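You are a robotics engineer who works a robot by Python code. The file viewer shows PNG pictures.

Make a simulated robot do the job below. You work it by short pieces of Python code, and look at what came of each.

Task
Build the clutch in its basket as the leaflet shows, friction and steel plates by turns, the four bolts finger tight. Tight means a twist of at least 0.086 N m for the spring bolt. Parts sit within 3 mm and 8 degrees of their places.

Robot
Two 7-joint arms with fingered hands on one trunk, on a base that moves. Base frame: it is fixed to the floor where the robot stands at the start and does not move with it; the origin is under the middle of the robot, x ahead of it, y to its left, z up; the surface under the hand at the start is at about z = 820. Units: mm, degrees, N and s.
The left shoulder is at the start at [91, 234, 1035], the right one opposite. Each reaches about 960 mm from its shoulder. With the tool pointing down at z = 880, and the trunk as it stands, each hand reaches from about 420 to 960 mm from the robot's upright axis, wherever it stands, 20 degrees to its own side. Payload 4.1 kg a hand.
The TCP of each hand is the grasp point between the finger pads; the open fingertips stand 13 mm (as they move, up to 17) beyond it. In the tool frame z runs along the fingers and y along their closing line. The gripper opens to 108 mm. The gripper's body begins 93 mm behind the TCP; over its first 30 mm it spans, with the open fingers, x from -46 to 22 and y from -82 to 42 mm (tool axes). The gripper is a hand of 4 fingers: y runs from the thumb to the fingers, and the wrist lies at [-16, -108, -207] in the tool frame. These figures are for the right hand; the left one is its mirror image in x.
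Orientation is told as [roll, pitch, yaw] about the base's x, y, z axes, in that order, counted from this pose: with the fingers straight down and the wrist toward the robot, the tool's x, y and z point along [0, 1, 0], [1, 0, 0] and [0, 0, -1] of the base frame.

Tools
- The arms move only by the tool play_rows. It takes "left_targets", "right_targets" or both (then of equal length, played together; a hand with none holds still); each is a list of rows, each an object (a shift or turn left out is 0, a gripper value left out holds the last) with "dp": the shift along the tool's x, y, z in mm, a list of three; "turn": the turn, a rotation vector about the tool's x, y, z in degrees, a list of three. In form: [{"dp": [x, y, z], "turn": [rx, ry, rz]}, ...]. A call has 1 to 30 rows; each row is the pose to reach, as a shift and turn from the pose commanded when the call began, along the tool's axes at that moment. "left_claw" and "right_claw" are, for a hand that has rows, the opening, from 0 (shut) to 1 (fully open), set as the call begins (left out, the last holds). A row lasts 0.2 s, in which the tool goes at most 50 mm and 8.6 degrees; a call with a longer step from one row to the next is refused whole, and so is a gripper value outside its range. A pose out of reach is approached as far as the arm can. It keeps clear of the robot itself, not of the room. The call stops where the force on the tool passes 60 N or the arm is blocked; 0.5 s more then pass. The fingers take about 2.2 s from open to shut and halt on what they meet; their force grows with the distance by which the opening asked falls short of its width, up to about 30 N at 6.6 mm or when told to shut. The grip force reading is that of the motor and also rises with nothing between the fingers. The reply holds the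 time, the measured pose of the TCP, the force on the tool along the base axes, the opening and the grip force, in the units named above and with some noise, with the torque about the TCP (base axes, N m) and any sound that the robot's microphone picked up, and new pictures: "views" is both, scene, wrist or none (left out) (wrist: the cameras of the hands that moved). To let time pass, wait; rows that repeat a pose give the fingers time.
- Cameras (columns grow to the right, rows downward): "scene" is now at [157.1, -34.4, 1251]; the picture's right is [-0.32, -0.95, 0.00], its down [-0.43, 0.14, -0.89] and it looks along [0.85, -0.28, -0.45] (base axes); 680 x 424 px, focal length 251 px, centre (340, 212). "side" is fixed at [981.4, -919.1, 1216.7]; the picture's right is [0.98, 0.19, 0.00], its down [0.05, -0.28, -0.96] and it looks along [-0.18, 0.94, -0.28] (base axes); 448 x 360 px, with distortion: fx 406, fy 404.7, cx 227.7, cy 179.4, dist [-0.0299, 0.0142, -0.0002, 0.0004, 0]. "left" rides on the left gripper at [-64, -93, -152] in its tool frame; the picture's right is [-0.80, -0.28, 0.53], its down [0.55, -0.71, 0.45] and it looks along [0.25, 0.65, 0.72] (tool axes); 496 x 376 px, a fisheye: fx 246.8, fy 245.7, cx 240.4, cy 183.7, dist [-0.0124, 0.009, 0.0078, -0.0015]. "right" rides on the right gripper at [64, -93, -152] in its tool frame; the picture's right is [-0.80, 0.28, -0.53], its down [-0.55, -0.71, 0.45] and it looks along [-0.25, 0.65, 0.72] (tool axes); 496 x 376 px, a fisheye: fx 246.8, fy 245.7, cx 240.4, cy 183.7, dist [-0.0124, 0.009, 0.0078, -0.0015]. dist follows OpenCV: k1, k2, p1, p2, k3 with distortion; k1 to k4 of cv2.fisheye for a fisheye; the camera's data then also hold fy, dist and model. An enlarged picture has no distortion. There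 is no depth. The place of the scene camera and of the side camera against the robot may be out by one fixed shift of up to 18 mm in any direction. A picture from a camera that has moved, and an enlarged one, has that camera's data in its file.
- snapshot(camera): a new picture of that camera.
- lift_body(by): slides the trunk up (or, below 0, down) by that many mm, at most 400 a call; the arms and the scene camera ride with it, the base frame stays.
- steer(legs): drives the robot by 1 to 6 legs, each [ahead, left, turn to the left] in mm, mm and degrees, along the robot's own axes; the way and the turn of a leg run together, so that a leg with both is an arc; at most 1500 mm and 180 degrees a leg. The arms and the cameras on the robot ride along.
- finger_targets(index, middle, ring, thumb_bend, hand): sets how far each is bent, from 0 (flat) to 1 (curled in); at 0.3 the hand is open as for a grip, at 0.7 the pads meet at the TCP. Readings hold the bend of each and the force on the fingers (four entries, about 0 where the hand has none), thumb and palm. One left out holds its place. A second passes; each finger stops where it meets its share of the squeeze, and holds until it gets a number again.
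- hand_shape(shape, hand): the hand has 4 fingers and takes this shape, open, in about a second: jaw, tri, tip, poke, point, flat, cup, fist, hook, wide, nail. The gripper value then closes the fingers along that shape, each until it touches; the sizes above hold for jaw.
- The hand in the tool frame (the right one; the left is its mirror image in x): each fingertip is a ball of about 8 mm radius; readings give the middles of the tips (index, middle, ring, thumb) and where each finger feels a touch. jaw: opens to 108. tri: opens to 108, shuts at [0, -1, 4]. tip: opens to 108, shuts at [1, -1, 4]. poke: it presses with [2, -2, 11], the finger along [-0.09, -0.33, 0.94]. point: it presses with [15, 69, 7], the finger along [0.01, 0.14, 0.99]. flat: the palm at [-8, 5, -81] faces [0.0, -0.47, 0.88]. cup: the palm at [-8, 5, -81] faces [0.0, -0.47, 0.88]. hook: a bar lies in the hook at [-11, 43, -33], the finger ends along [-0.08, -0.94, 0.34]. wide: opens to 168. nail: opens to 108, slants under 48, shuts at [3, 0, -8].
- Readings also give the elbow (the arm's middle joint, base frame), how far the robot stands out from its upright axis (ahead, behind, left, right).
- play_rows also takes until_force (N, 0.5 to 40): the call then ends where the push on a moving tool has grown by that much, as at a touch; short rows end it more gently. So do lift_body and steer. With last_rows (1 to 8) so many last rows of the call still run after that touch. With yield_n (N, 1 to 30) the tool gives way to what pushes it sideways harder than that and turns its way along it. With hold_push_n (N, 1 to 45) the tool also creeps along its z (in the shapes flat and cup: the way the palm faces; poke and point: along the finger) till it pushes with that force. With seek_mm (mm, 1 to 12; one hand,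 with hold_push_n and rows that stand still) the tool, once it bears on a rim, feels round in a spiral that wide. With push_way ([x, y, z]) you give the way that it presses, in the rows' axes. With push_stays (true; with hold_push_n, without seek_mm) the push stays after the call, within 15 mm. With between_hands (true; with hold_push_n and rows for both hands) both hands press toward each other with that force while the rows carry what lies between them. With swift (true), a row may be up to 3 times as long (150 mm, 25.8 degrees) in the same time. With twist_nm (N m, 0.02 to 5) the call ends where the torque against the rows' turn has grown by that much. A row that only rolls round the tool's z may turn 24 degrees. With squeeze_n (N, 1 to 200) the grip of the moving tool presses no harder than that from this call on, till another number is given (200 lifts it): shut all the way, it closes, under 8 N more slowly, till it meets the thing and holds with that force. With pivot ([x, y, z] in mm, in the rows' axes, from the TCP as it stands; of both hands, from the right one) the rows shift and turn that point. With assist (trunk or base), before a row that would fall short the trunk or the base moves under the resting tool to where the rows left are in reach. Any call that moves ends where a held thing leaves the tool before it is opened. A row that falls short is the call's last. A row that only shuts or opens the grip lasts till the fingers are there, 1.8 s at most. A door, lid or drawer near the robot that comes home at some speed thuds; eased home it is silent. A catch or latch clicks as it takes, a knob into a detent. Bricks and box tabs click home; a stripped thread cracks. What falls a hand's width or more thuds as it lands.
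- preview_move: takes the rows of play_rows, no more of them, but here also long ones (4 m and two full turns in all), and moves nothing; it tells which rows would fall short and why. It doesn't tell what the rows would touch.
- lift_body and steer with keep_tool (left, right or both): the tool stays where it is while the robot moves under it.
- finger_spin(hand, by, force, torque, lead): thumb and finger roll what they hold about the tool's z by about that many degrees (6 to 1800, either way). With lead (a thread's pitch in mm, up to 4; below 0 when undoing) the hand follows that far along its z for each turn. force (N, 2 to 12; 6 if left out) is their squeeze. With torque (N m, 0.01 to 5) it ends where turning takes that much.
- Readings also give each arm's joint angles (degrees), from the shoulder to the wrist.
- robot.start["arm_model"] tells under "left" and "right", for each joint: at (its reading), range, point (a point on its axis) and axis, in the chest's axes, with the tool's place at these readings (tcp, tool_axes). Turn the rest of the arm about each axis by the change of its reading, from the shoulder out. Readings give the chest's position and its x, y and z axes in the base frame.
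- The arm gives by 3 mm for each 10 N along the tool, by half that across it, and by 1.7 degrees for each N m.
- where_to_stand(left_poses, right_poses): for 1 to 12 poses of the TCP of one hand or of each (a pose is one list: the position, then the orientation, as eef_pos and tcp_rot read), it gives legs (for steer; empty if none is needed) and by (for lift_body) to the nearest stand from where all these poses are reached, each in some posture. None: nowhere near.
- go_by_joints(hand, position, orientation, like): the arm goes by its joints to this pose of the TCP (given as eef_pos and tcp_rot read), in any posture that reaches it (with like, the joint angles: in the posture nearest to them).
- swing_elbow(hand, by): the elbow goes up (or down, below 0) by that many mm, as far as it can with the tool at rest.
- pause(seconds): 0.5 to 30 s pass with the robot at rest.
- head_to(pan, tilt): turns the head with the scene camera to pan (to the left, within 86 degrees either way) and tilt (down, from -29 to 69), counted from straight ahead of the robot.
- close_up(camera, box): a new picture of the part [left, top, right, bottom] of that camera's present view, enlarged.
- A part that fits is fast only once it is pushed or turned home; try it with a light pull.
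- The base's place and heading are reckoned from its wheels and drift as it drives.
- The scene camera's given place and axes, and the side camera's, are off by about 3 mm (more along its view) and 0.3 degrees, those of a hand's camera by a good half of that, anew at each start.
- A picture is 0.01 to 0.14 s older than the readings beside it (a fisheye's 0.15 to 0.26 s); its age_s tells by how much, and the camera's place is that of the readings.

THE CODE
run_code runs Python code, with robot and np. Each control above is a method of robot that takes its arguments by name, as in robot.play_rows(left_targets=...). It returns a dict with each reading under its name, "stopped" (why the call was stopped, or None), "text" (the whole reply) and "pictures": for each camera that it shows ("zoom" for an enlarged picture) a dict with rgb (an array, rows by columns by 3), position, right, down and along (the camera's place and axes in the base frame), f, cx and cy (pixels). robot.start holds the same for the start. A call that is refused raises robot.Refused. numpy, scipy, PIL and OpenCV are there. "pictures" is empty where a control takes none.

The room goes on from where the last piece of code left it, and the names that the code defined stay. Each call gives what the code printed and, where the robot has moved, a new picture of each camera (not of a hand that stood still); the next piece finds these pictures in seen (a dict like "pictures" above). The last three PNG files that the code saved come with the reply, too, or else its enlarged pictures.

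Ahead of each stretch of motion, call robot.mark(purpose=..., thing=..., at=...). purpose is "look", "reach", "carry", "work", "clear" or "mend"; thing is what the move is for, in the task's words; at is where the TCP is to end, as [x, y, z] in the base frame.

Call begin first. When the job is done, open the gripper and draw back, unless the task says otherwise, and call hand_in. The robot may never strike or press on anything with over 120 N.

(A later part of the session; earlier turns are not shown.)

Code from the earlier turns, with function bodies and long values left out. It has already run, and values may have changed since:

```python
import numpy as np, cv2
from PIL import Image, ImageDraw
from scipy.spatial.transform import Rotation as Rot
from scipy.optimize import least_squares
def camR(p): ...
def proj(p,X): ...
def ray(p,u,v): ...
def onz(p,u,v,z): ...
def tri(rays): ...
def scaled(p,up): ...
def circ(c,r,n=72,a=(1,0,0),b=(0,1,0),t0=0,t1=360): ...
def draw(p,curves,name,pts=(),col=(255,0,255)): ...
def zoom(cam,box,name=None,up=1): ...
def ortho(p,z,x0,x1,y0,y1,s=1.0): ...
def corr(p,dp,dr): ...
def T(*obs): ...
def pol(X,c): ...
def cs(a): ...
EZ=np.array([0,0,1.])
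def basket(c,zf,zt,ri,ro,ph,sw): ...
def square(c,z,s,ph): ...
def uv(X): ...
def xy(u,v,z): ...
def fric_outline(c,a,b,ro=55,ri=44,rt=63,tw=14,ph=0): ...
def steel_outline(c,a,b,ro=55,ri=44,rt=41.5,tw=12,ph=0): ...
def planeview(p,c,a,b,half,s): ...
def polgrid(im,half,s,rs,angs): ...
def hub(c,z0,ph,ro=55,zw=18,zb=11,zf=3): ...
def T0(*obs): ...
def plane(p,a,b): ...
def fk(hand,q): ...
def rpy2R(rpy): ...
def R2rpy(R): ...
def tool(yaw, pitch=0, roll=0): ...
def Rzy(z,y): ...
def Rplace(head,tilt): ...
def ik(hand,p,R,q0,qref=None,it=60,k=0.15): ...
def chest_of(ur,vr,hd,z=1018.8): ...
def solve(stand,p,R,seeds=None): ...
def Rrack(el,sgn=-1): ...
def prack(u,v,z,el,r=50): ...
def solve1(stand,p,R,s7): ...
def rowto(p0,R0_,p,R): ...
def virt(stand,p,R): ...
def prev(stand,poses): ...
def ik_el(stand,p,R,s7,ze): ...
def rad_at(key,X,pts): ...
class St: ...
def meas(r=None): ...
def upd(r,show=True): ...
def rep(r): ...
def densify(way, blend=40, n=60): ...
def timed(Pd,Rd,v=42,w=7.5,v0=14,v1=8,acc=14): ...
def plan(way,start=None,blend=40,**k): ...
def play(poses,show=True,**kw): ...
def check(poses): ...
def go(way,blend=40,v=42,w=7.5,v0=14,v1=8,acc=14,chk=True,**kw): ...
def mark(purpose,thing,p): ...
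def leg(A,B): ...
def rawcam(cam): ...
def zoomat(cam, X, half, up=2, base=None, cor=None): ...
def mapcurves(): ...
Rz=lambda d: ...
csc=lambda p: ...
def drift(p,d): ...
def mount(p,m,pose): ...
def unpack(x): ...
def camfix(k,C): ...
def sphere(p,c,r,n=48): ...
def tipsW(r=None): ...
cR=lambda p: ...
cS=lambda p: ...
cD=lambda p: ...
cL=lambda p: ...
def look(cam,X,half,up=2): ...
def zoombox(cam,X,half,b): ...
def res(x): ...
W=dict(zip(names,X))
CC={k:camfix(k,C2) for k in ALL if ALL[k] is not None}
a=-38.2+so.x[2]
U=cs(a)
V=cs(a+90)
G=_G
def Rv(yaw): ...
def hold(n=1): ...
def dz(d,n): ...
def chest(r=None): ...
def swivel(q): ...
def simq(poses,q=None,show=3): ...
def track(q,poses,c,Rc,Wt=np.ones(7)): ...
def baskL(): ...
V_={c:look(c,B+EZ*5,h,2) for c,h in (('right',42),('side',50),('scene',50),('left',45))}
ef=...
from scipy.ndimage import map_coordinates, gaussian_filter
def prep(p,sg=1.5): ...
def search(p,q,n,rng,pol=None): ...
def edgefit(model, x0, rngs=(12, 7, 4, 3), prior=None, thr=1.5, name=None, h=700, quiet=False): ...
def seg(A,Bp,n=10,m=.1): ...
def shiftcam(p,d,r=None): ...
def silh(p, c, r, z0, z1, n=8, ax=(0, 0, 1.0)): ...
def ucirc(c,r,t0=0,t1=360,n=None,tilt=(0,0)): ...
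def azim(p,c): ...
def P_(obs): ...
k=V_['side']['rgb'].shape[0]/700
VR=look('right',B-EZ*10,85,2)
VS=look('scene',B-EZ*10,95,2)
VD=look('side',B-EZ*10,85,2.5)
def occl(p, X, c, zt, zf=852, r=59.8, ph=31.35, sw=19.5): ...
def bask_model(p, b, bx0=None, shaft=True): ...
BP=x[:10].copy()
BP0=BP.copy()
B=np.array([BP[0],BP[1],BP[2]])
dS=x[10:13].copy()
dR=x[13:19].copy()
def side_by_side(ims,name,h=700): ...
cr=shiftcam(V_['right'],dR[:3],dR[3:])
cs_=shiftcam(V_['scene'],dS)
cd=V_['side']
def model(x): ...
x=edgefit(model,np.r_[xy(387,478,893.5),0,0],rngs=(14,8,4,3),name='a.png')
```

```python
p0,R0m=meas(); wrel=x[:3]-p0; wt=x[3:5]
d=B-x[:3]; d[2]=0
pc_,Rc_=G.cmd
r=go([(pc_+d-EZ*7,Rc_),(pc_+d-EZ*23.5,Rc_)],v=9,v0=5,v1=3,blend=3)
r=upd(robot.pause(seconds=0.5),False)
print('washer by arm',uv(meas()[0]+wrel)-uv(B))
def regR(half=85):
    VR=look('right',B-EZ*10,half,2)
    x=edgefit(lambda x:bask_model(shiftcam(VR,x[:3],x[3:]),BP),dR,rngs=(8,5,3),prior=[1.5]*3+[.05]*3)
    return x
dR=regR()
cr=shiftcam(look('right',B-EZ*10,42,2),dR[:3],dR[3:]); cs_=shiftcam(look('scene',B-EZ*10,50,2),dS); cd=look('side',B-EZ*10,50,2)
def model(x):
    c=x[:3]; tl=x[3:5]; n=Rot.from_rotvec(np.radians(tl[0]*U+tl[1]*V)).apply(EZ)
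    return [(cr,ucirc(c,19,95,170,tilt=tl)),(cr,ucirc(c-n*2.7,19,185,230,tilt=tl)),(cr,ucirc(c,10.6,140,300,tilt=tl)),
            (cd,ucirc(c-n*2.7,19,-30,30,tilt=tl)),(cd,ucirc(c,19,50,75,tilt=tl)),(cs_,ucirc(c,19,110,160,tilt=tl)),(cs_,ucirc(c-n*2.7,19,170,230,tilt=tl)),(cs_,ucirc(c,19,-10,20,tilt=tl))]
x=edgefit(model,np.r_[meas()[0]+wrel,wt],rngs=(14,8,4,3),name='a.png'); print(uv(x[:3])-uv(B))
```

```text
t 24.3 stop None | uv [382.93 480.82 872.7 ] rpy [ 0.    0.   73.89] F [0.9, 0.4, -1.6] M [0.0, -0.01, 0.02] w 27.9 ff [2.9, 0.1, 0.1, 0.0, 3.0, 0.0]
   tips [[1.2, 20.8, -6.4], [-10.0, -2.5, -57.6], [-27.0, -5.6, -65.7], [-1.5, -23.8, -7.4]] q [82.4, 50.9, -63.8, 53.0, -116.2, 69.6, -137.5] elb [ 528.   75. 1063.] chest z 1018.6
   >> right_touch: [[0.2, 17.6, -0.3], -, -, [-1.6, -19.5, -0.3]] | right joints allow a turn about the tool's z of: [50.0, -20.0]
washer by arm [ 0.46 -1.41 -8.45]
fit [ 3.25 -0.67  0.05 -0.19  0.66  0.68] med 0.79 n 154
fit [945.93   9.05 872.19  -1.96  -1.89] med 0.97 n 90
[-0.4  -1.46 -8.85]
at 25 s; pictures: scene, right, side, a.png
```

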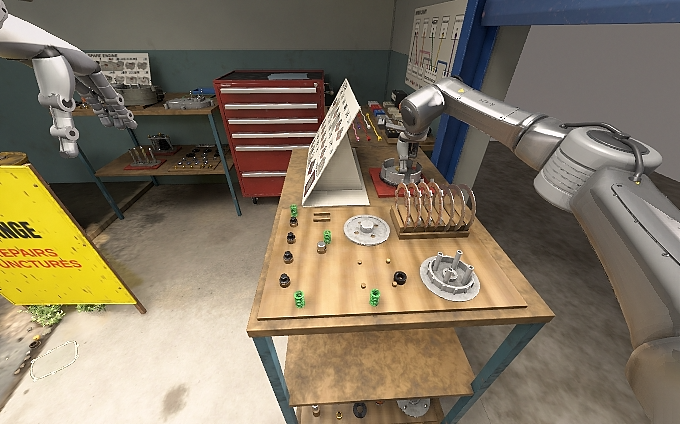

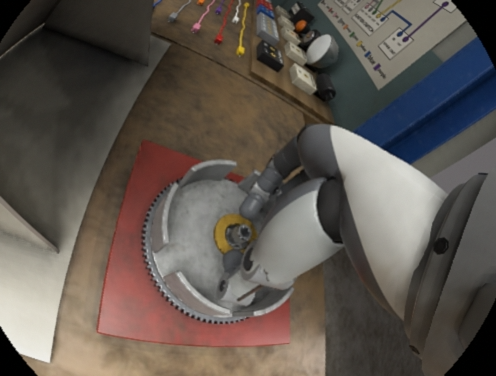

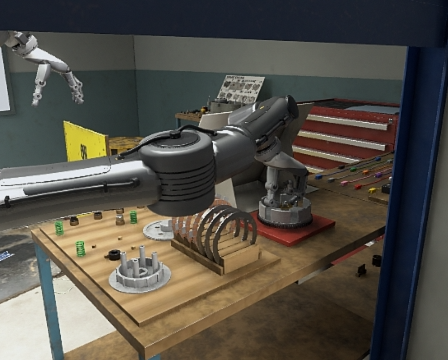

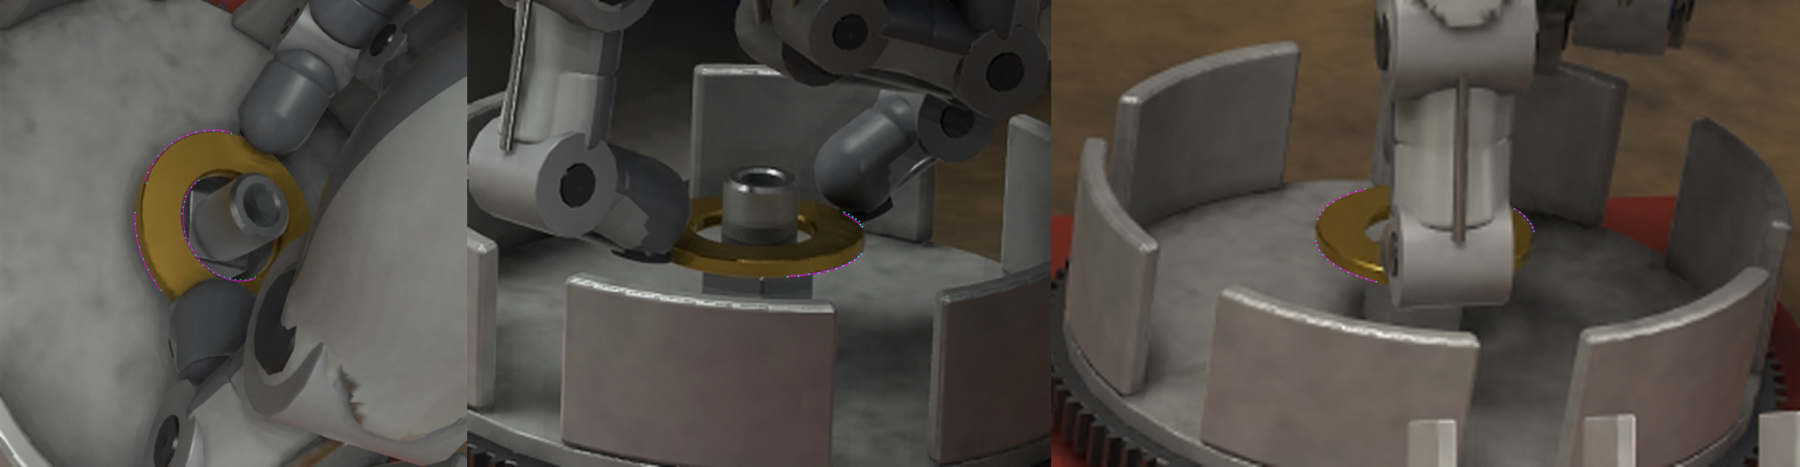

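```python
src=open('ef.py').read()
src=src.replace("""        def f(x):
            r=[((proj(it[0],it[1])-o[0])*o[1]).sum(1)*o[2] for it,o in zip(model(x),obs)]
            if prior is not None: r.append((x-x00)/np.array(prior,float))
            return np.concatenate(r)
        so=least_squares(f,x,loss='cauchy',f_scale=max(rng/4,.8),max_nfev=15); x=so.x
""","""        sc=max(rng/4,.8)
        def f(x):
            r=np.concatenate([((proj(it[0],it[1])-o[0])*o[1]).sum(1)*o[2] for it,o in zip(model(x),obs)])
            r=np.sign(r)*sc*np.sqrt(np.log1p((r/sc)**2))*0.35
            return r if prior is None else np.r_[r,(x-x00)/np.array(prior,float)]
        so=least_squares(f,x,max_nfev=15); x=so.x
""").replace("np.median(np.abs(r)).round(2)","(np.median(np.abs(r))/.35).round(2)")
open('ef.py','w').write(src); exec(src)
VR2=look('right',B-EZ*10,85,2)
dR2=edgefit(lambda x:bask_model(shiftcam(VR2,x[:3],x[3:]),BP),[0,0,0,0,0,0],rngs=(14,8,5,3),prior=[2]*3+[.1]*3,name='b.png')
dR1=edgefit(lambda x:bask_model(shiftcam(VR,x[:3],x[3:]),BP),[0,0,0,0,0,0],rngs=(14,8,5,3),prior=[2]*3+[.1]*3)
cr=shiftcam(look('right',B-EZ*10,42,2),dR2[:3],dR2[3:])
x=edgefit(model,np.r_[meas()[0]+wrel,wt],rngs=(14,8,4,3)); print(uv(x[:3])-uv(B))
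draw(cr,[circ(B,6.5),square(B,866,14,a+1.5),square(B,852.3,14,a+1.5),ucirc(x[:3],10.6,tilt=x[3:])],'a.png');
```

```text
fit [ 1.64  0.41 -0.56  0.02 -0.02  0.04] med 0.37 n 200
fit [ 0.27 -0.57 -2.57 -0.01  0.06  0.07] med 0.59 n 207
fit [946.65   9.56 871.89  -1.96  -2.41] med 0.61 n 89
[-0.13 -0.62 -9.15]
at 25 s; pictures: b.png, a.png
```

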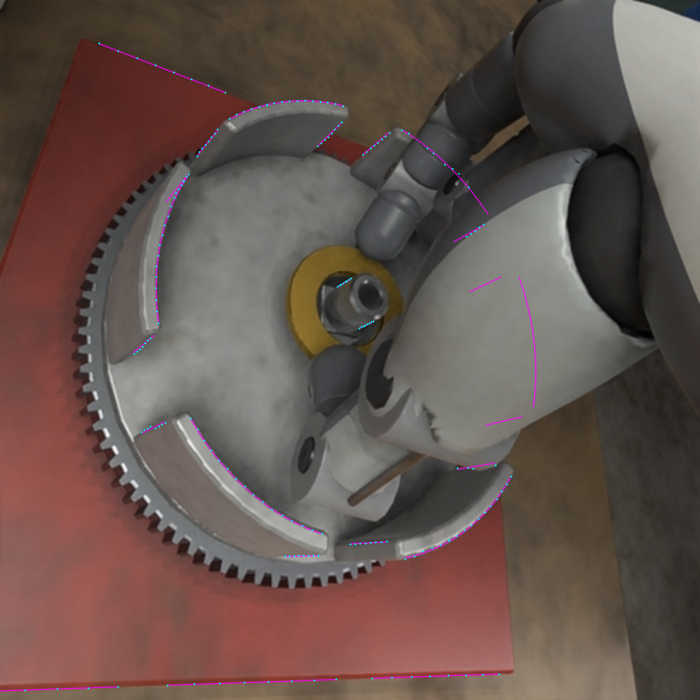

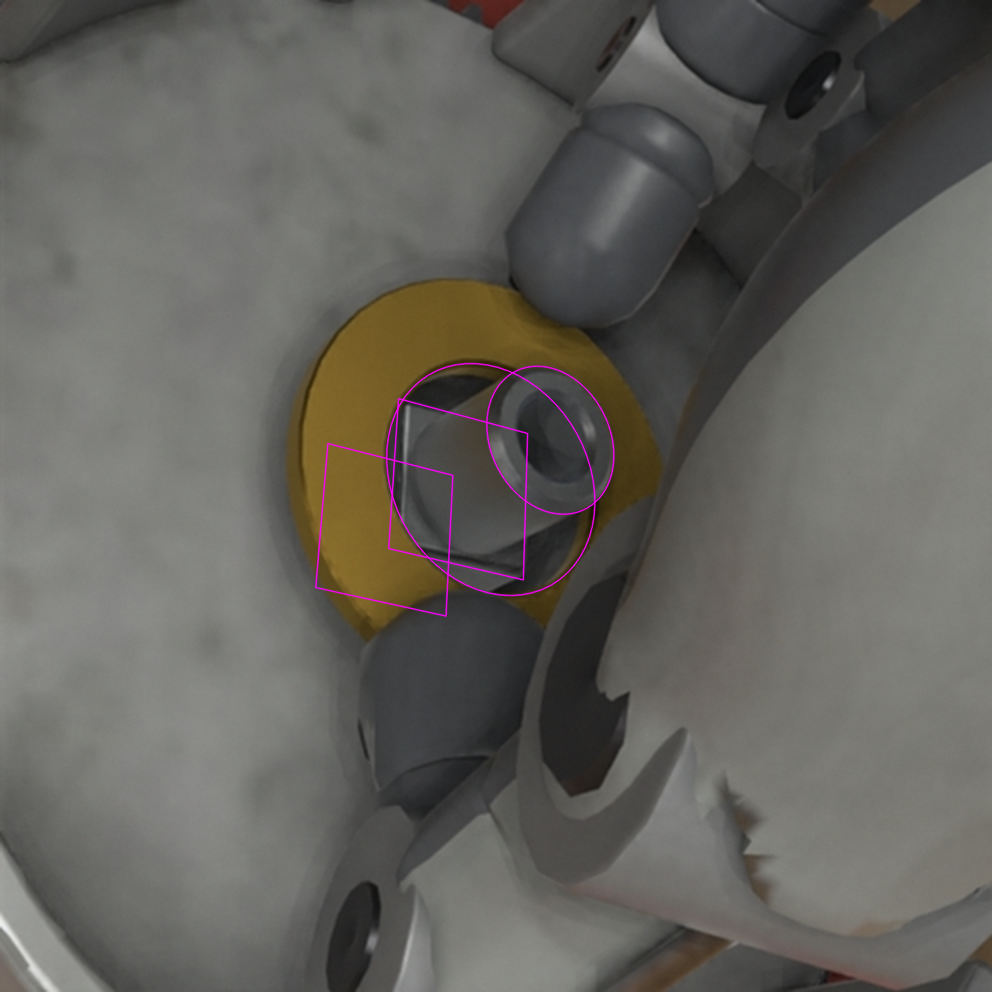

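```python
d=0.1*U+0.7*V; p_,R_=G.cmd
r=play([(p_+d-EZ*h,R_) for h in (1.5,4,7,10,13,15.5)],until_force=3)
cr=look('right',B-EZ*20,42,1.6); cs_=look('scene',B-EZ*20,50,2)
side_by_side([cr['rgb'],cs_['rgb']],'a.png')
```

```text
t 26.5 stop None | uv [383.61 481.08 856.3 ] rpy [ 0.    0.   73.89] F [0.1, -0.3, 0.9] M [-0.01, 0.0, 0.01] w 27.9 ff [3.0, 0.1, 0.0, 0.0, 2.9, 0.0]
   tips [[1.2, 20.8, -6.4], [-10.0, -2.5, -57.6], [-27.0, -5.6, -65.7], [-1.5, -23.8, -7.4]] q [81.3, 50.5, -64.2, 53.1, -116.7, 68.4, -136.8] elb [ 530.   82. 1056.] chest z 1018.6
   >> right_touch: [[-1.1, 18.1, -0.1], -, -, [-0.5, -20.1, 0.1]] | right joints allow a turn about the tool's z of: [50.0, -20.0]
at 27 s; pictures: scene, right, side, a.png
```

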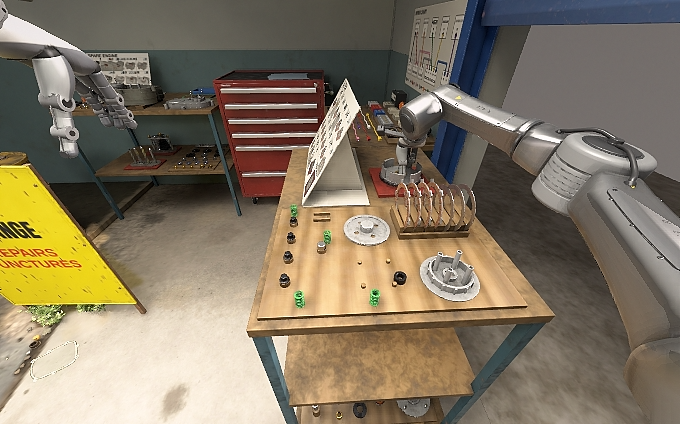

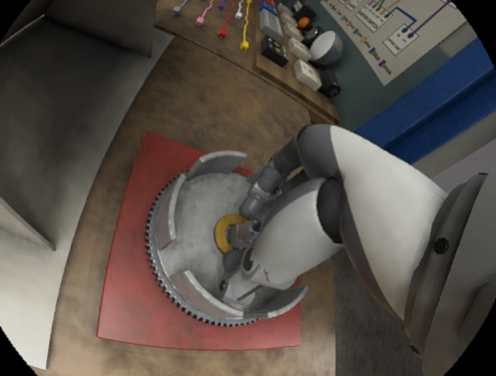

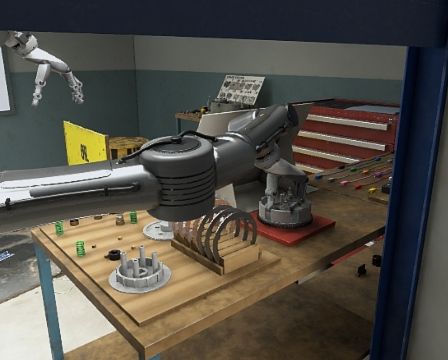

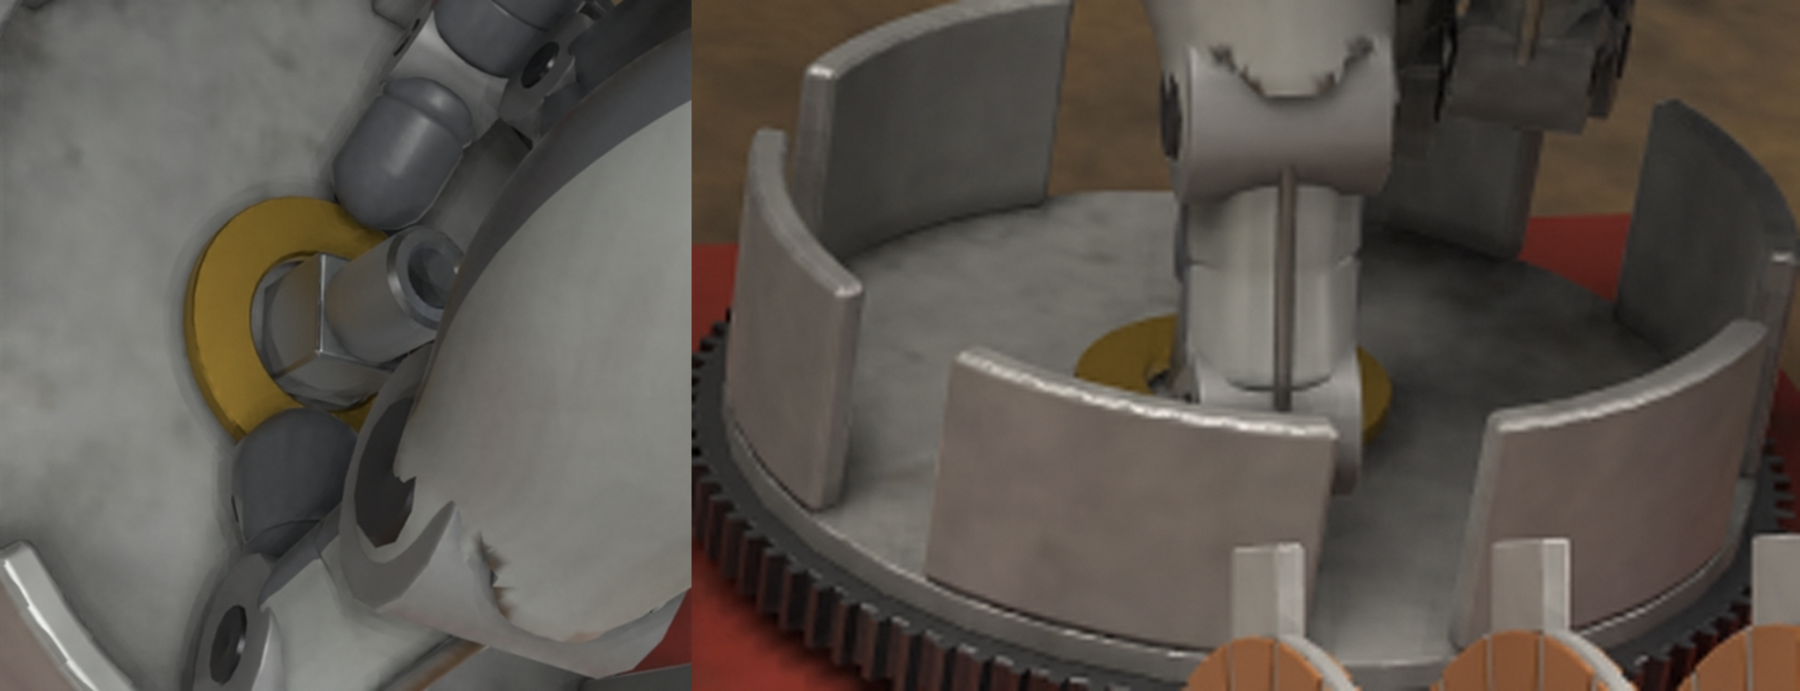

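```python
pt_=xy(384,440,968)
mark('clear','thrust washer',pt_)
r=play(hold(1),right_claw=34/108)
p_,R_=G.cmd
r=go([(p_+EZ*45,R_),(pt_,Rv(80))],blend=20,v0=8)
r=upd(robot.hand_shape(shape='tip',hand='right'))
p,R=meas()
z=look('side',p+EZ*30,85,2.5)
im=planeview(z,p+R@np.array([-10,0,-30.]),R[:,1],-R[:,2],80,5).copy()
def grid(im,half,s,y0,z0,step=10):
    n=im.shape[0]
    for i in range(0,n+1,step*s):
        cv2.line(im,(i,0),(i,n),(255,255,0),1); cv2.line(im,(0,i),(n,i),(255,255,0),1)
        cv2.putText(im,str(int(i/s-half+y0)),(i+2,12),0,.4,(255,0,0),1); cv2.putText(im,str(int(i/s-half+z0)),(2,i-2),0,.4,(255,0,0),1)
    return im
ims=[grid(planeview(z,p+R@np.array([x_,0,-30.]),R[:,1],-R[:,2],80,5).copy(),80,5,0,-30) for x_ in (-19,-37)]
side_by_side(ims,'a.png',800)
zs=look('scene',B-EZ*15,70,2); draw(zs,[circ([B[0],B[1],856],19)],'b.png');
```

```text
t 27.8 stop None | uv [382.77 481.2  855.7 ] rpy [ 0.    0.   73.89] F [0.4, 0.4, -0.5] M [0.01, 0.0, -0.02] w 32.8 ff [0.0, 0.0, 0.0, 0.1, 0.1, 0.0]
   tips [[1.0, 24.2, -6.7], [-10.6, -3.9, -52.2], [-27.7, -7.7, -60.4], [-0.7, -25.2, -7.6]] q [81.3, 50.6, -64.2, 53.0, -116.6, 68.4, -136.9] elb [ 530.   82. 1056.] chest z 1018.6
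   >> right_mean force: [0.13, -0.06, -0.15] | right joints allow a turn about the tool's z of: [50.0, -20.0]
t 29.3 stop None | uv [386.42 439.62 967.5 ] rpy [-0.1  -0.1  79.79] F [0.3, 0.3, 0.0] M [0.05, -0.01, 0.0] w 32.1 ff [0.0, 0.0, 0.0, 0.0, 0.0, 0.0]
   tips [[1.0, 24.2, -6.7], [-10.6, -4.1, -51.2], [-27.7, -7.7, -60.4], [-0.7, -25.2, -7.6]] q [87.6, 58.2, -61.8, 61.7, -110.6, 76.4, -142.4] elb [ 558.   53. 1109.] chest z 1018.6
   >> right joints allow a turn about the tool's z of: [80.0, -20.0]
t 30.2 stop None | uv [385.18 440.94 968.  ] rpy [-0.1   0.   79.79] F [-0.4, 0.2, -0.2] M [0.0, 0.02, 0.0] w 101.8 ff [0.1, 0.0, 0.0, 0.0, 0.0, 0.0]
   tips [[-0.3, 59.7, 2.6], [-10.6, -4.1, -51.2], [-27.7, -7.7, -60.4], [-7.0, -60.2, 1.7]] q [87.6, 58.2, -61.8, 61.6, -110.5, 76.4, -142.5] elb [ 562.   55. 1107.] chest z 1018.6
at 30 s; pictures: scene, right, side, a.png, b.png
```

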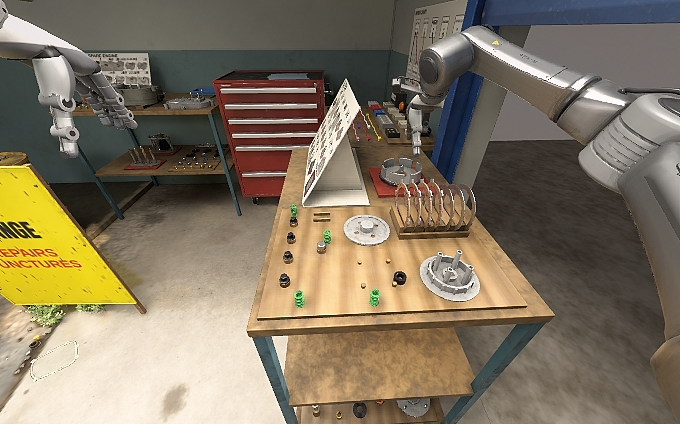

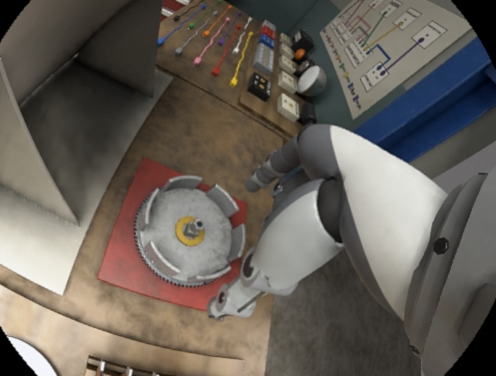

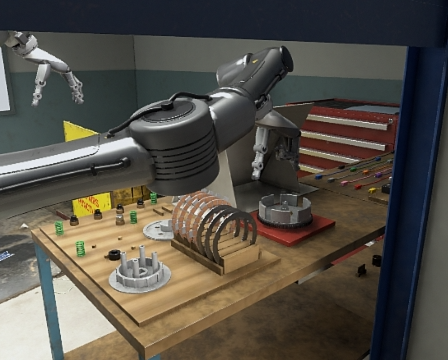

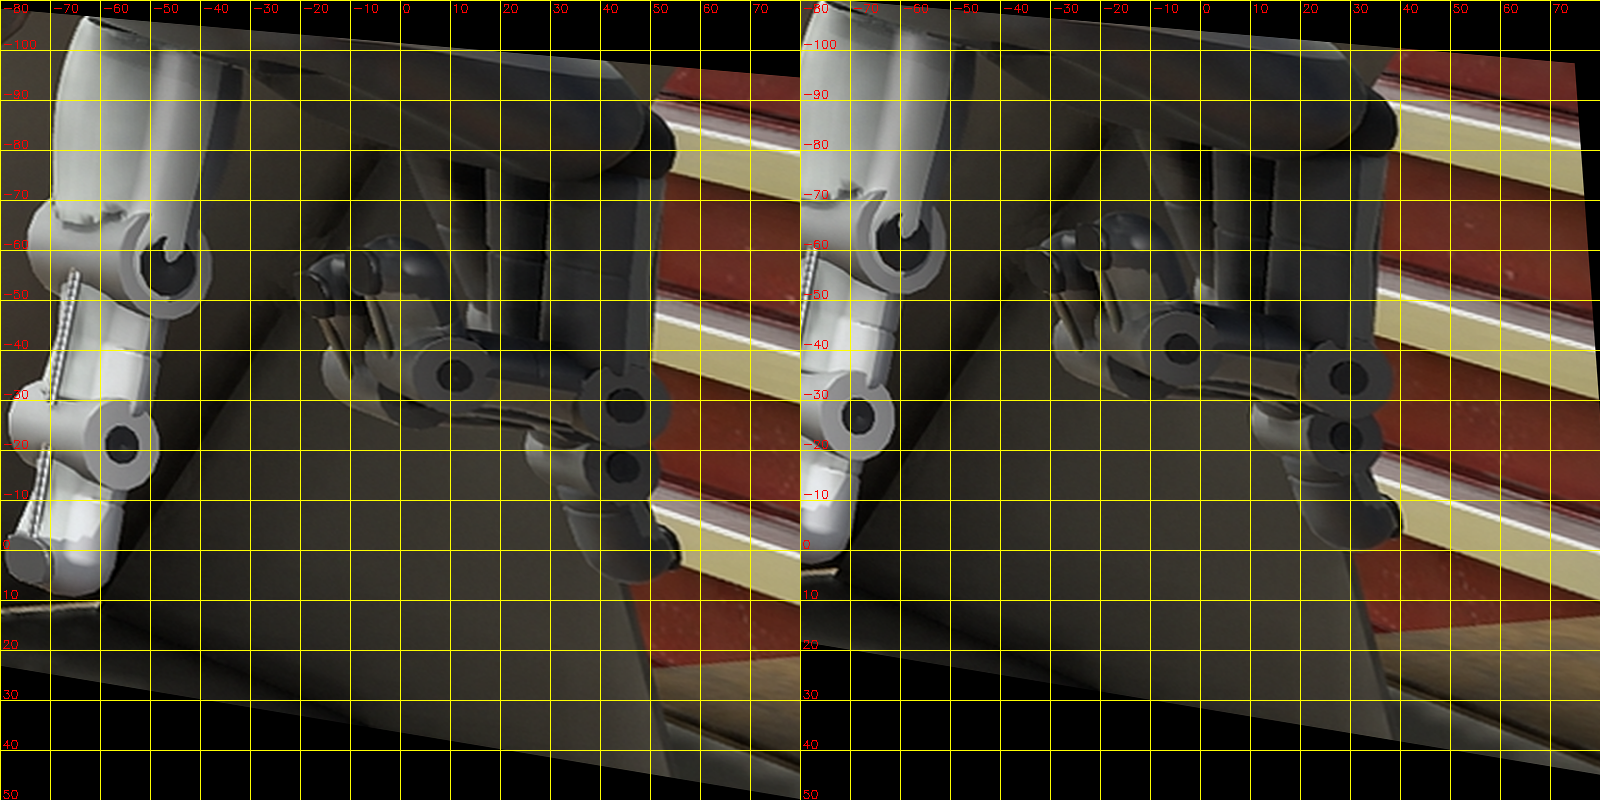

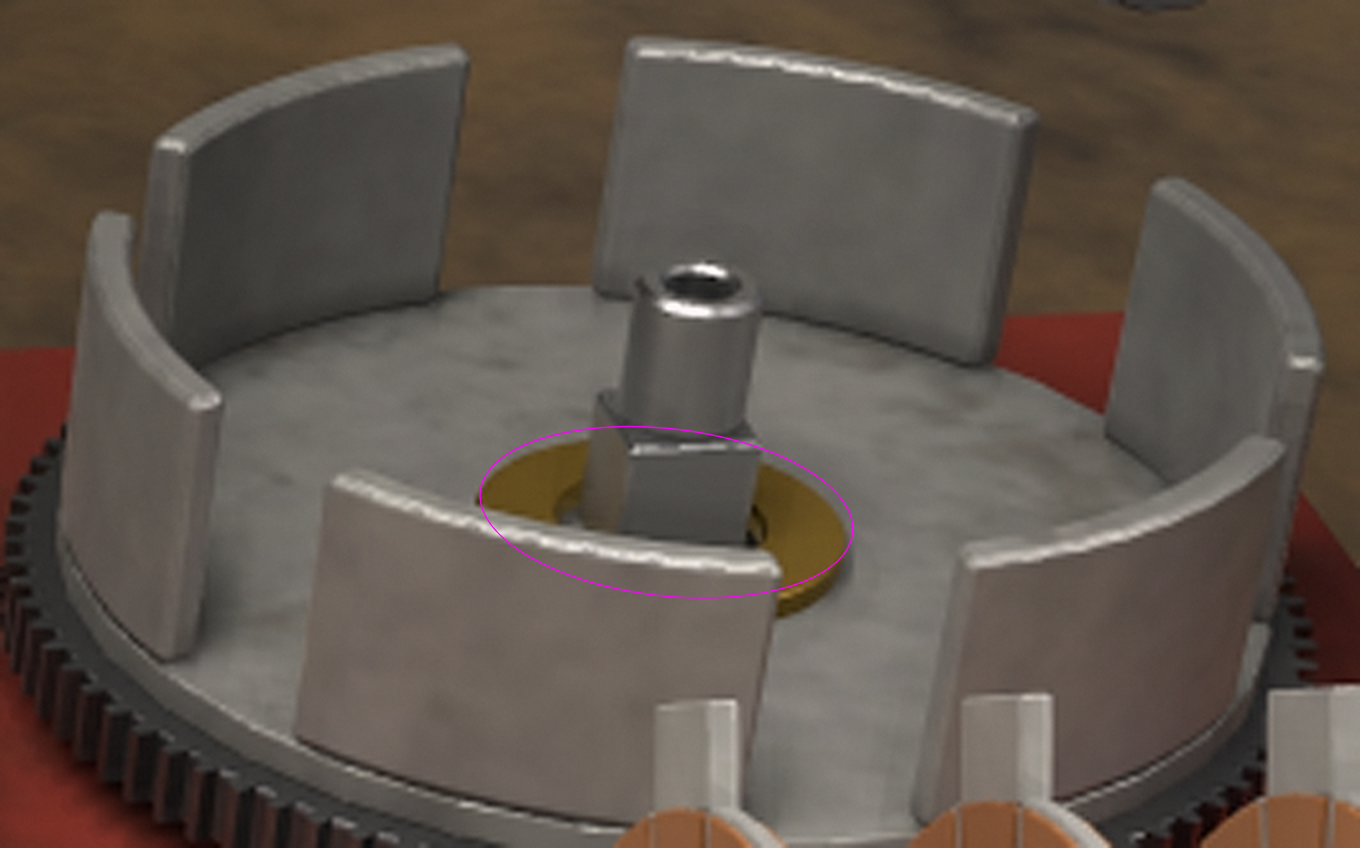

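```python
H=np.mean([W['post'+k] for k in 'ABCD'],0); print(uv(H),[pol(W['post'+k],H)[1]-a for k in 'ABCD'])
mark('reach','hub',[H[0],H[1],846])
print(G.r['right_bend'])
r=upd(robot.finger_targets(index=0.33,middle=0.2,ring=0.2,thumb_bend=0.33,hand='right')); print(r['right_bend'])
```

```text
[385.07  86.49 878.05] [np.float64(139.50749100456238), np.float64(49.409489380376876), np.float64(-40.50596125895619), np.float64(-130.4265417808128)]
[0.31, 0.93, 0.95, 0.3]
t 31.5 stop None | uv [385.18 440.94 968.  ] rpy [-0.1   0.   79.79] F [-0.3, -0.3, -0.2] M [0.02, -0.03, -0.02] w 105.3 ff [0.0, 0.0, 0.0, 0.1, 0.0, 0.1]
   tips [[6.2, 61.1, 3.4], [-10.3, -2.1, -45.5], [-29.0, -7.4, -53.7], [-7.4, -57.9, 2.8]] q [87.6, 58.2, -61.8, 61.6, -110.5, 76.4, -142.5] elb [ 562.   55. 1107.] chest z 1018.6
   >> right_mean force: [-0.05, 0.13, 0.0]
[0.3, 0.9, 0.92, 0.31]
at 31 s; pictures: scene, side
```

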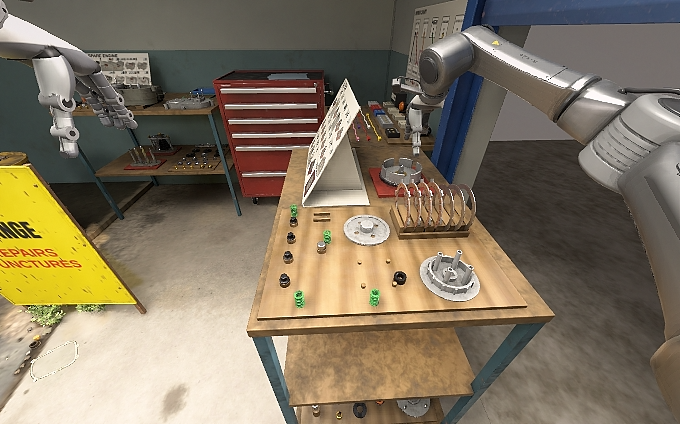

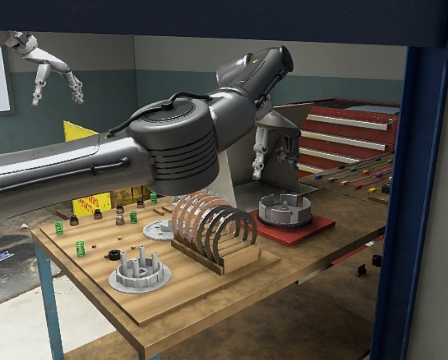

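```python
r=upd(robot.pause(seconds=0.5)); print(r['right_bend'])
```

```text
t 32.0 stop None | uv [385.18 440.94 968.  ] rpy [-0.1   0.   79.79] F [0.0, 0.0, 0.2] M [0.0, -0.04, 0.0] w 105.9 ff [0.1, 0.0, 0.1, 0.0, 0.1, 0.0]
   tips [[9.1, 61.3, 3.5], [-10.2, -0.8, -42.3], [-29.0, -7.0, -51.1], [-7.0, -58.8, 1.5]] q [87.6, 58.2, -61.8, 61.6, -110.5, 76.4, -142.5] elb [ 562.   55. 1107.] chest z 1018.6
   >> right_mean force: [-0.02, -0.21, -0.04]
[0.31, 0.88, 0.9, 0.34]
at 32 s; pictures: scene, side
```

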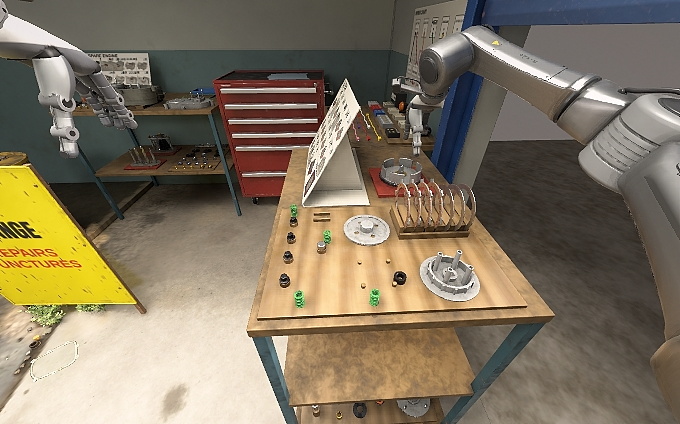

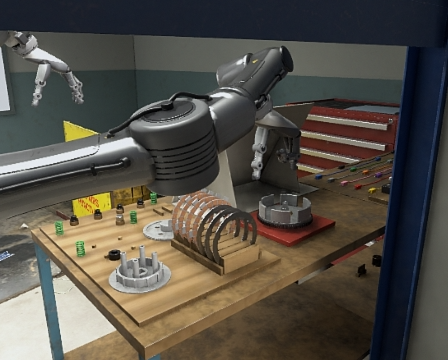

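```python
r=upd(robot.finger_targets(index=0.2,middle=0.35,ring=0.2,thumb_bend=0.35,hand='right'),False)
Rh=Rv(97.4); off=np.array([-7.6,0,0.])
ph=H-Rh@off; ph[2]=895
way=[(xy(380,230,972),Rv(90)),(ph+EZ*60+V*15,Rh),(ph,Rh)]
poses=plan(way); print(len(poses),check(poses)); o=simq(poses,show=2)
```

```text
12 True
q [  86   64  -61   74 -109   78 -138] elb [ 594.   31. 1109.] wr [ 385.  281. 1176.] e 0.0 sw -88
q [  83   73  -59   92 -106   80 -133] elb [ 638.   -9. 1116.] wr [ 390.  204. 1177.] e 0.0 sw -89
q [  82   81  -57  107 -102   80 -128] elb [ 671.  -52. 1125.] wr [ 396.  127. 1178.] e 0.0 sw -91
q [  80   89  -55  121  -98   78 -125] elb [ 697.  -98. 1134.] wr [ 403.   52. 1170.] e 0.0 sw -92
q [  76   96  -54  133  -98   73 -121] elb [ 714. -138. 1139.] wr [ 408.  -10. 1139.] e 0.0 sw -95
q [  73   96  -56  137 -103   70 -117] elb [ 716. -139. 1130.] wr [ 408.  -20. 1102.] e 0.0 sw -98
at 33 s; pictures: scene, right, side
```

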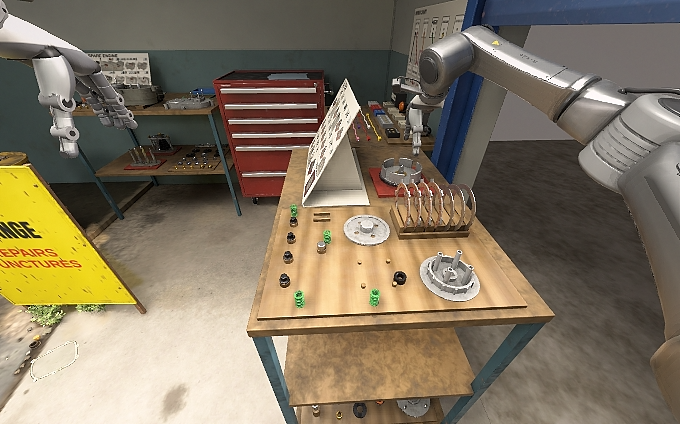

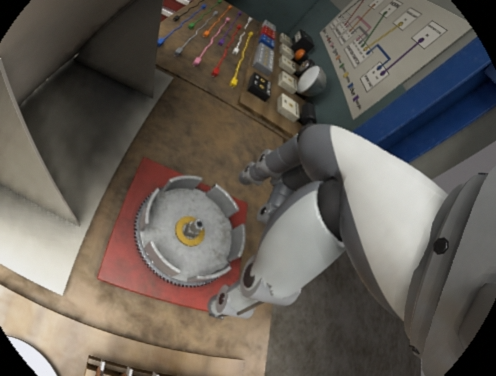

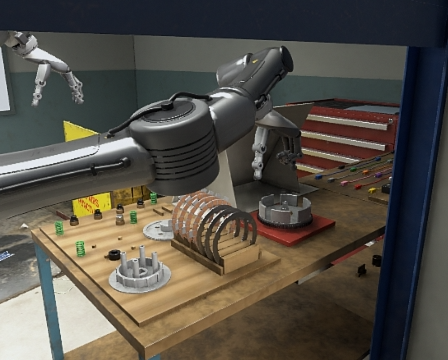

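```python
way=[(xy(380,230,972),Rv(90)),(ph+EZ*76+V*5,Rh),(ph,Rh)]
r=go(way,blend=30,squeeze_n=16); print(r['right_bend'])
r=upd(robot.pause(seconds=0.5)); print(r['right_bend'])
def hubL(c,z0,ph,tl=(0,0)):
    R=Rot.from_rotvec(np.radians(tl[0]*U+tl[1]*V)).as_matrix(); c=np.array([c[0],c[1],z0]); n=R@EZ
    L=[ucirc(c+n*3,56,tilt=tl),ucirc(c+n*18,40,tilt=tl),ucirc(c+n*18,37,tilt=tl),ucirc(c+n*11,14,tilt=tl)]
    L.append(np.array([c+n*11+R@cs(a+ph+45+90*k)*15/2**.5 for k in range(5)]))
    for k in range(4): L.append(ucirc(c+48.4*n+28*R@cs(a+ph+45+90*k),5,n=24,tilt=tl))
    return L
z=look('right',H-EZ*30,75,2); draw(z,hubL(H,829.6,4.5),'a.png')
zs=look('side',H-EZ*10,90,2.5); tp=tipsW(); draw(zs,hubL(H,829.6,4.5)+[sphere(zs,t,8) for t in tp],'b.png');
```

```text
t 36.9 stop None | uv [378.04  85.77 895.5 ] rpy [-0.1   0.1  97.19] F [0.1, -0.5, -0.3] M [-0.01, 0.0, -0.03] w 118.7 ff [0.0, 0.0, 0.1, 0.0, 0.1, 0.0]
   tips [[9.9, 76.6, -4.4], [-9.8, 46.4, 0.5], [-29.2, 48.5, -8.3], [-6.8, -55.5, 4.1]] q [71.4, 95.5, -53.6, 136.9, -102.8, 71.5, -116.9] elb [ 718. -140. 1128.] chest z 1019.1
   >> right joints allow a turn about the tool's z of: [310.0, -30.0]
[0.2, 0.42, 0.43, 0.35]
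t 37.4 stop None | uv [378.04  85.77 895.5 ] rpy [-0.1   0.1  97.29] F [0.3, -0.4, -0.2] M [0.01, 0.01, 0.0] w 118.6 ff [0.0, 0.0, 0.1, 0.2, 0.0, 0.1]
   tips [[9.9, 76.6, -4.4], [-10.0, 50.8, 2.4], [-28.7, 52.2, -6.5], [-5.4, -54.9, 2.4]] q [71.4, 95.5, -53.6, 136.9, -102.8, 71.5, -116.9] elb [ 718. -140. 1128.] chest z 1019.1
   >> right_mean force: [0.07, 0.4, 0.09]
[0.2, 0.38, 0.39, 0.35]
at 37 s; pictures: scene, right, side, a.png, b.png
```

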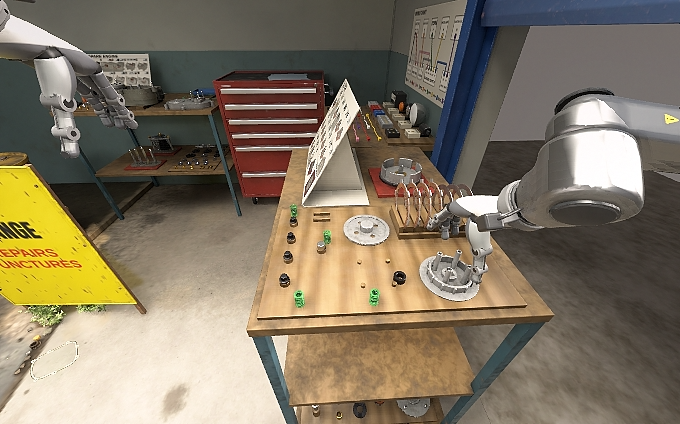

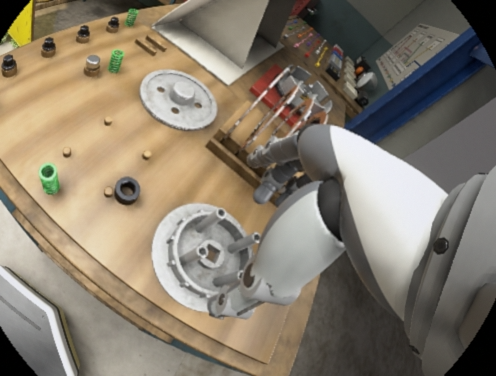

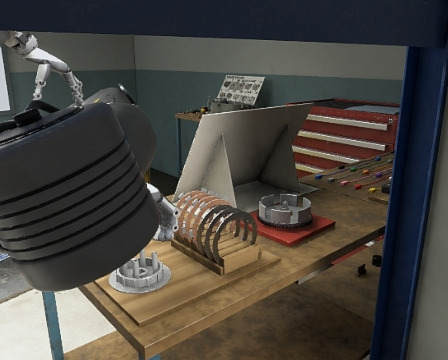

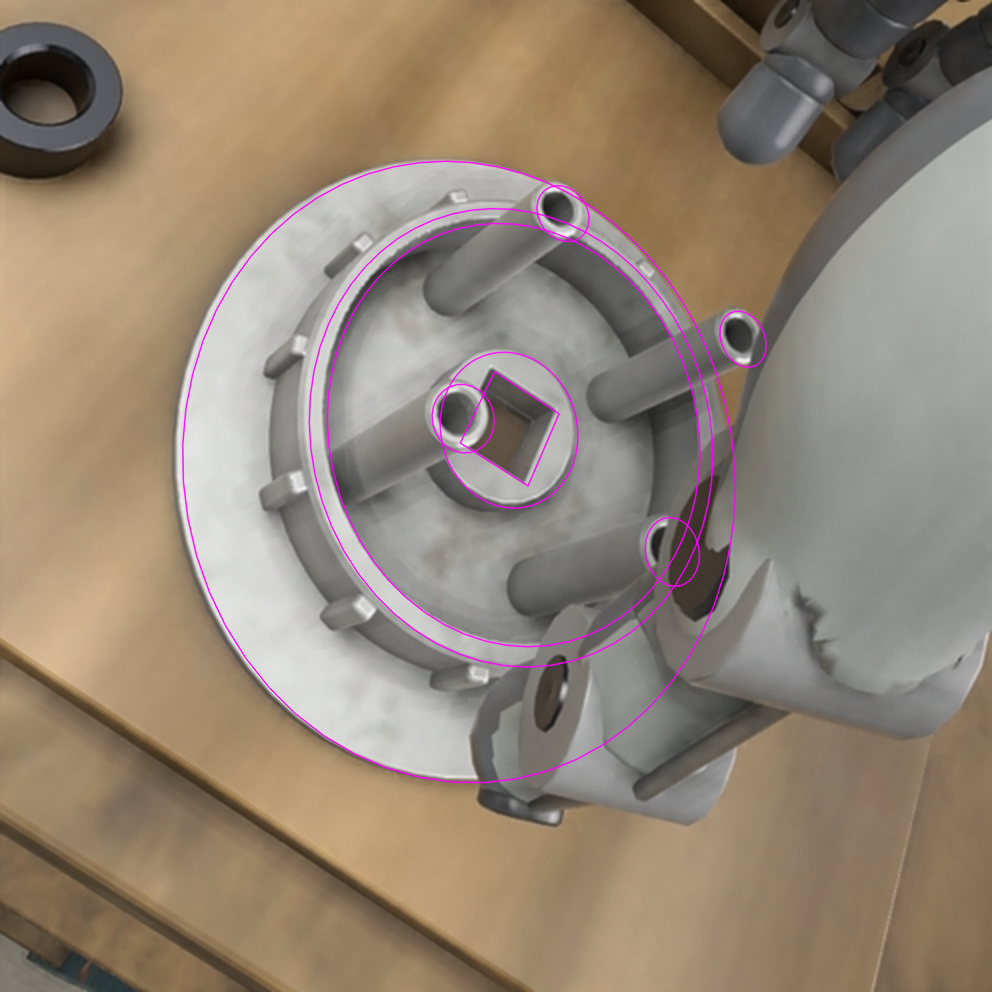

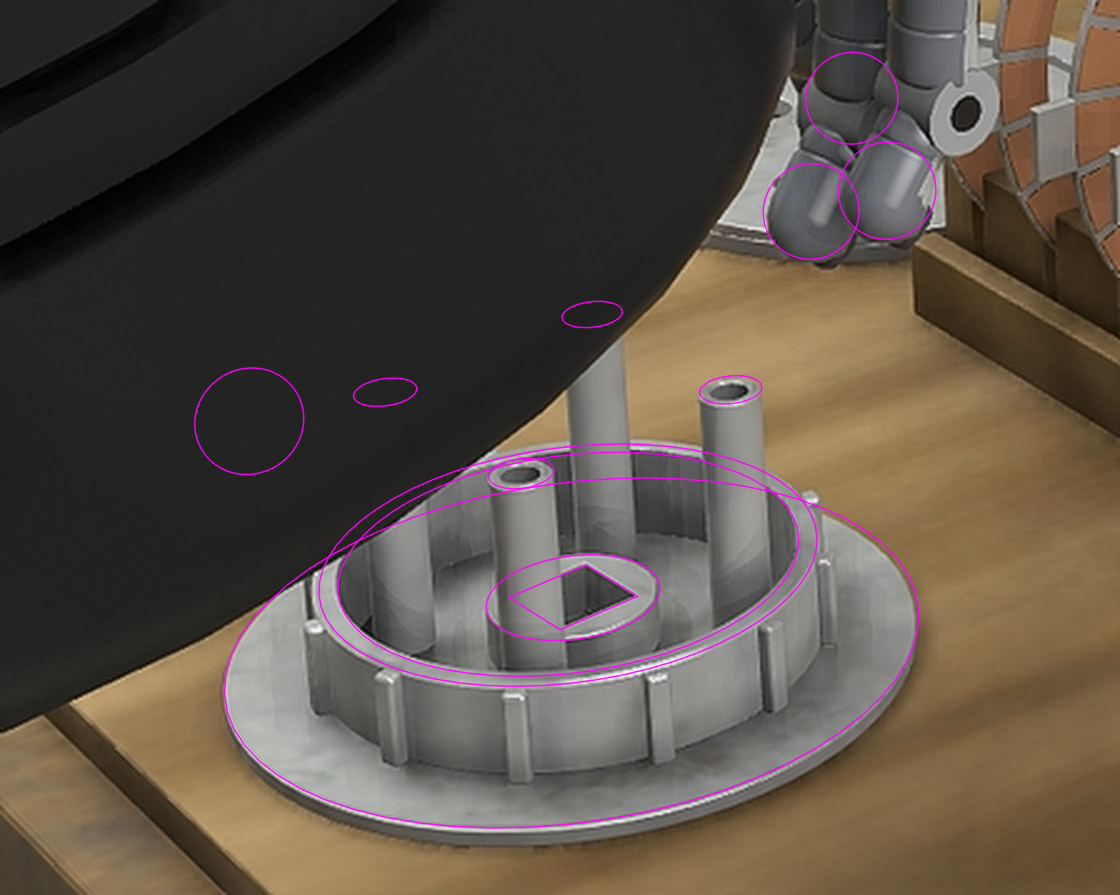

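```python
HD=dict(rf=56,hf=3,ro=40.3,ri=37,hw=18,rb=14,hb=11,sq=15,hp=48.4,rp=5,rh=3.2,pr=28)
def hubframe(x):
    R=Rot.from_rotvec(np.radians(x[4]*U+x[5]*V)).as_matrix()@Rz(a+x[3]); return np.array(x[:3]),R
def hub_edges(p,x,D,x0,parts='fpwsr',posts=range(4),az=None):
    c,R=hubframe(x); c0,R0_=hubframe(x0); d=R0_.T@(p['position']-c0); A0=np.degrees(np.arctan2(d[1],d[0])); n=R[:,2]; out=[]
    C=lambda h,r,t0,t1,cc=np.zeros(3): circ(c+R@cc+n*h,r,max(5,int(abs(t1-t0)/5*min(1,r/20))),R[:,0],R[:,1],t0,t1)
    if 'f' in parts: out+=[C(0,D['rf'],A0-70,A0+70)]
    if 'F' in parts: out+=[C(D['hf'],D['rf'],A0+95,A0+125),C(D['hf'],D['rf'],A0-125,A0-95)]
    if 'w' in parts: out+=[C(D['hw'],D['ri'],A0-60,A0+60),C(D['hw'],D['ri'],A0+120,A0+240)]
    if 'o' in parts: out+=[C(D['hf'],D['ro'],A0-60,A0+60)]
    for k in posts:
        cc=D['pr']*cs(45+90*k)
        if 'p' in parts: out+=silh(p,c+R@cc,D['rp'],26,D['hp']-1,8,n)
        if 'h' in parts: out+=[C(D['hp'],D['rh'],0,360,cc)]
        if 't' in parts: out+=[C(D['hp']-.3,D['rp']-.2,A0+110,A0+250,cc)]
    if 's' in parts:
        q=[c+n*D['hb']+R@cs(45+90*k)*D['sq']/2**.5 for k in range(5)]; out+=[seg(q[k],q[k+1],8) for k in range(4)]
    return [(p,o) for o in out]
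hx0=np.array([H[0],H[1],829.6,4.5,0,0]); ks=['rf','ro','ri','hw','hb','sq','hp','rp','rh','pr','hf']
zr=z; zh=[CC['r_hub'],CC['s_hub'],CC['d_hub']]
def model(x):
    hx=np.r_[x[:4],0,0]; D=dict(HD,**dict(zip(ks,x[7:])))
    return hub_edges(shiftcam(zr,x[4:7]),hx,D,hx0,'fpwsho')+hub_edges(zs,hx,D,hx0,'fFpsho',posts=[0,3])+sum([hub_edges(q,hx,D,hx0,'fFpsho') for q in zh],[])
x=edgefit(model,np.r_[hx0[:4],0.5,0,0,[HD[k] for k in ks]],rngs=(9,5,3),prior=[1,1,1,1,2,2,2]+[1]*len(ks),name='a.png')
HD.update(zip(ks,x[7:])); print({k:round(float(v),2) for k,v in HD.items()}); hx=np.r_[x[:4],0,0]; dRh=x[4:7]
p,R=meas(); print('hub in tool',R.T@(hx[:3]-(p+dRh)))
```

```text
Traceback (most recent call last):
  File "code53", line 25, in <module>
    x=edgefit(model,np.r_[hx0[:4],0.5,0,0,[HD[k] for k in ks]],rngs=(9,5,3),prior=[1,1,1,1,2,2,2]+[1]*len(ks),name='a.png')
ValueError: operands could not be broadcast together with shapes (24,2) (25,2)
at 37 s; pictures: none, as the robot has not moved
```

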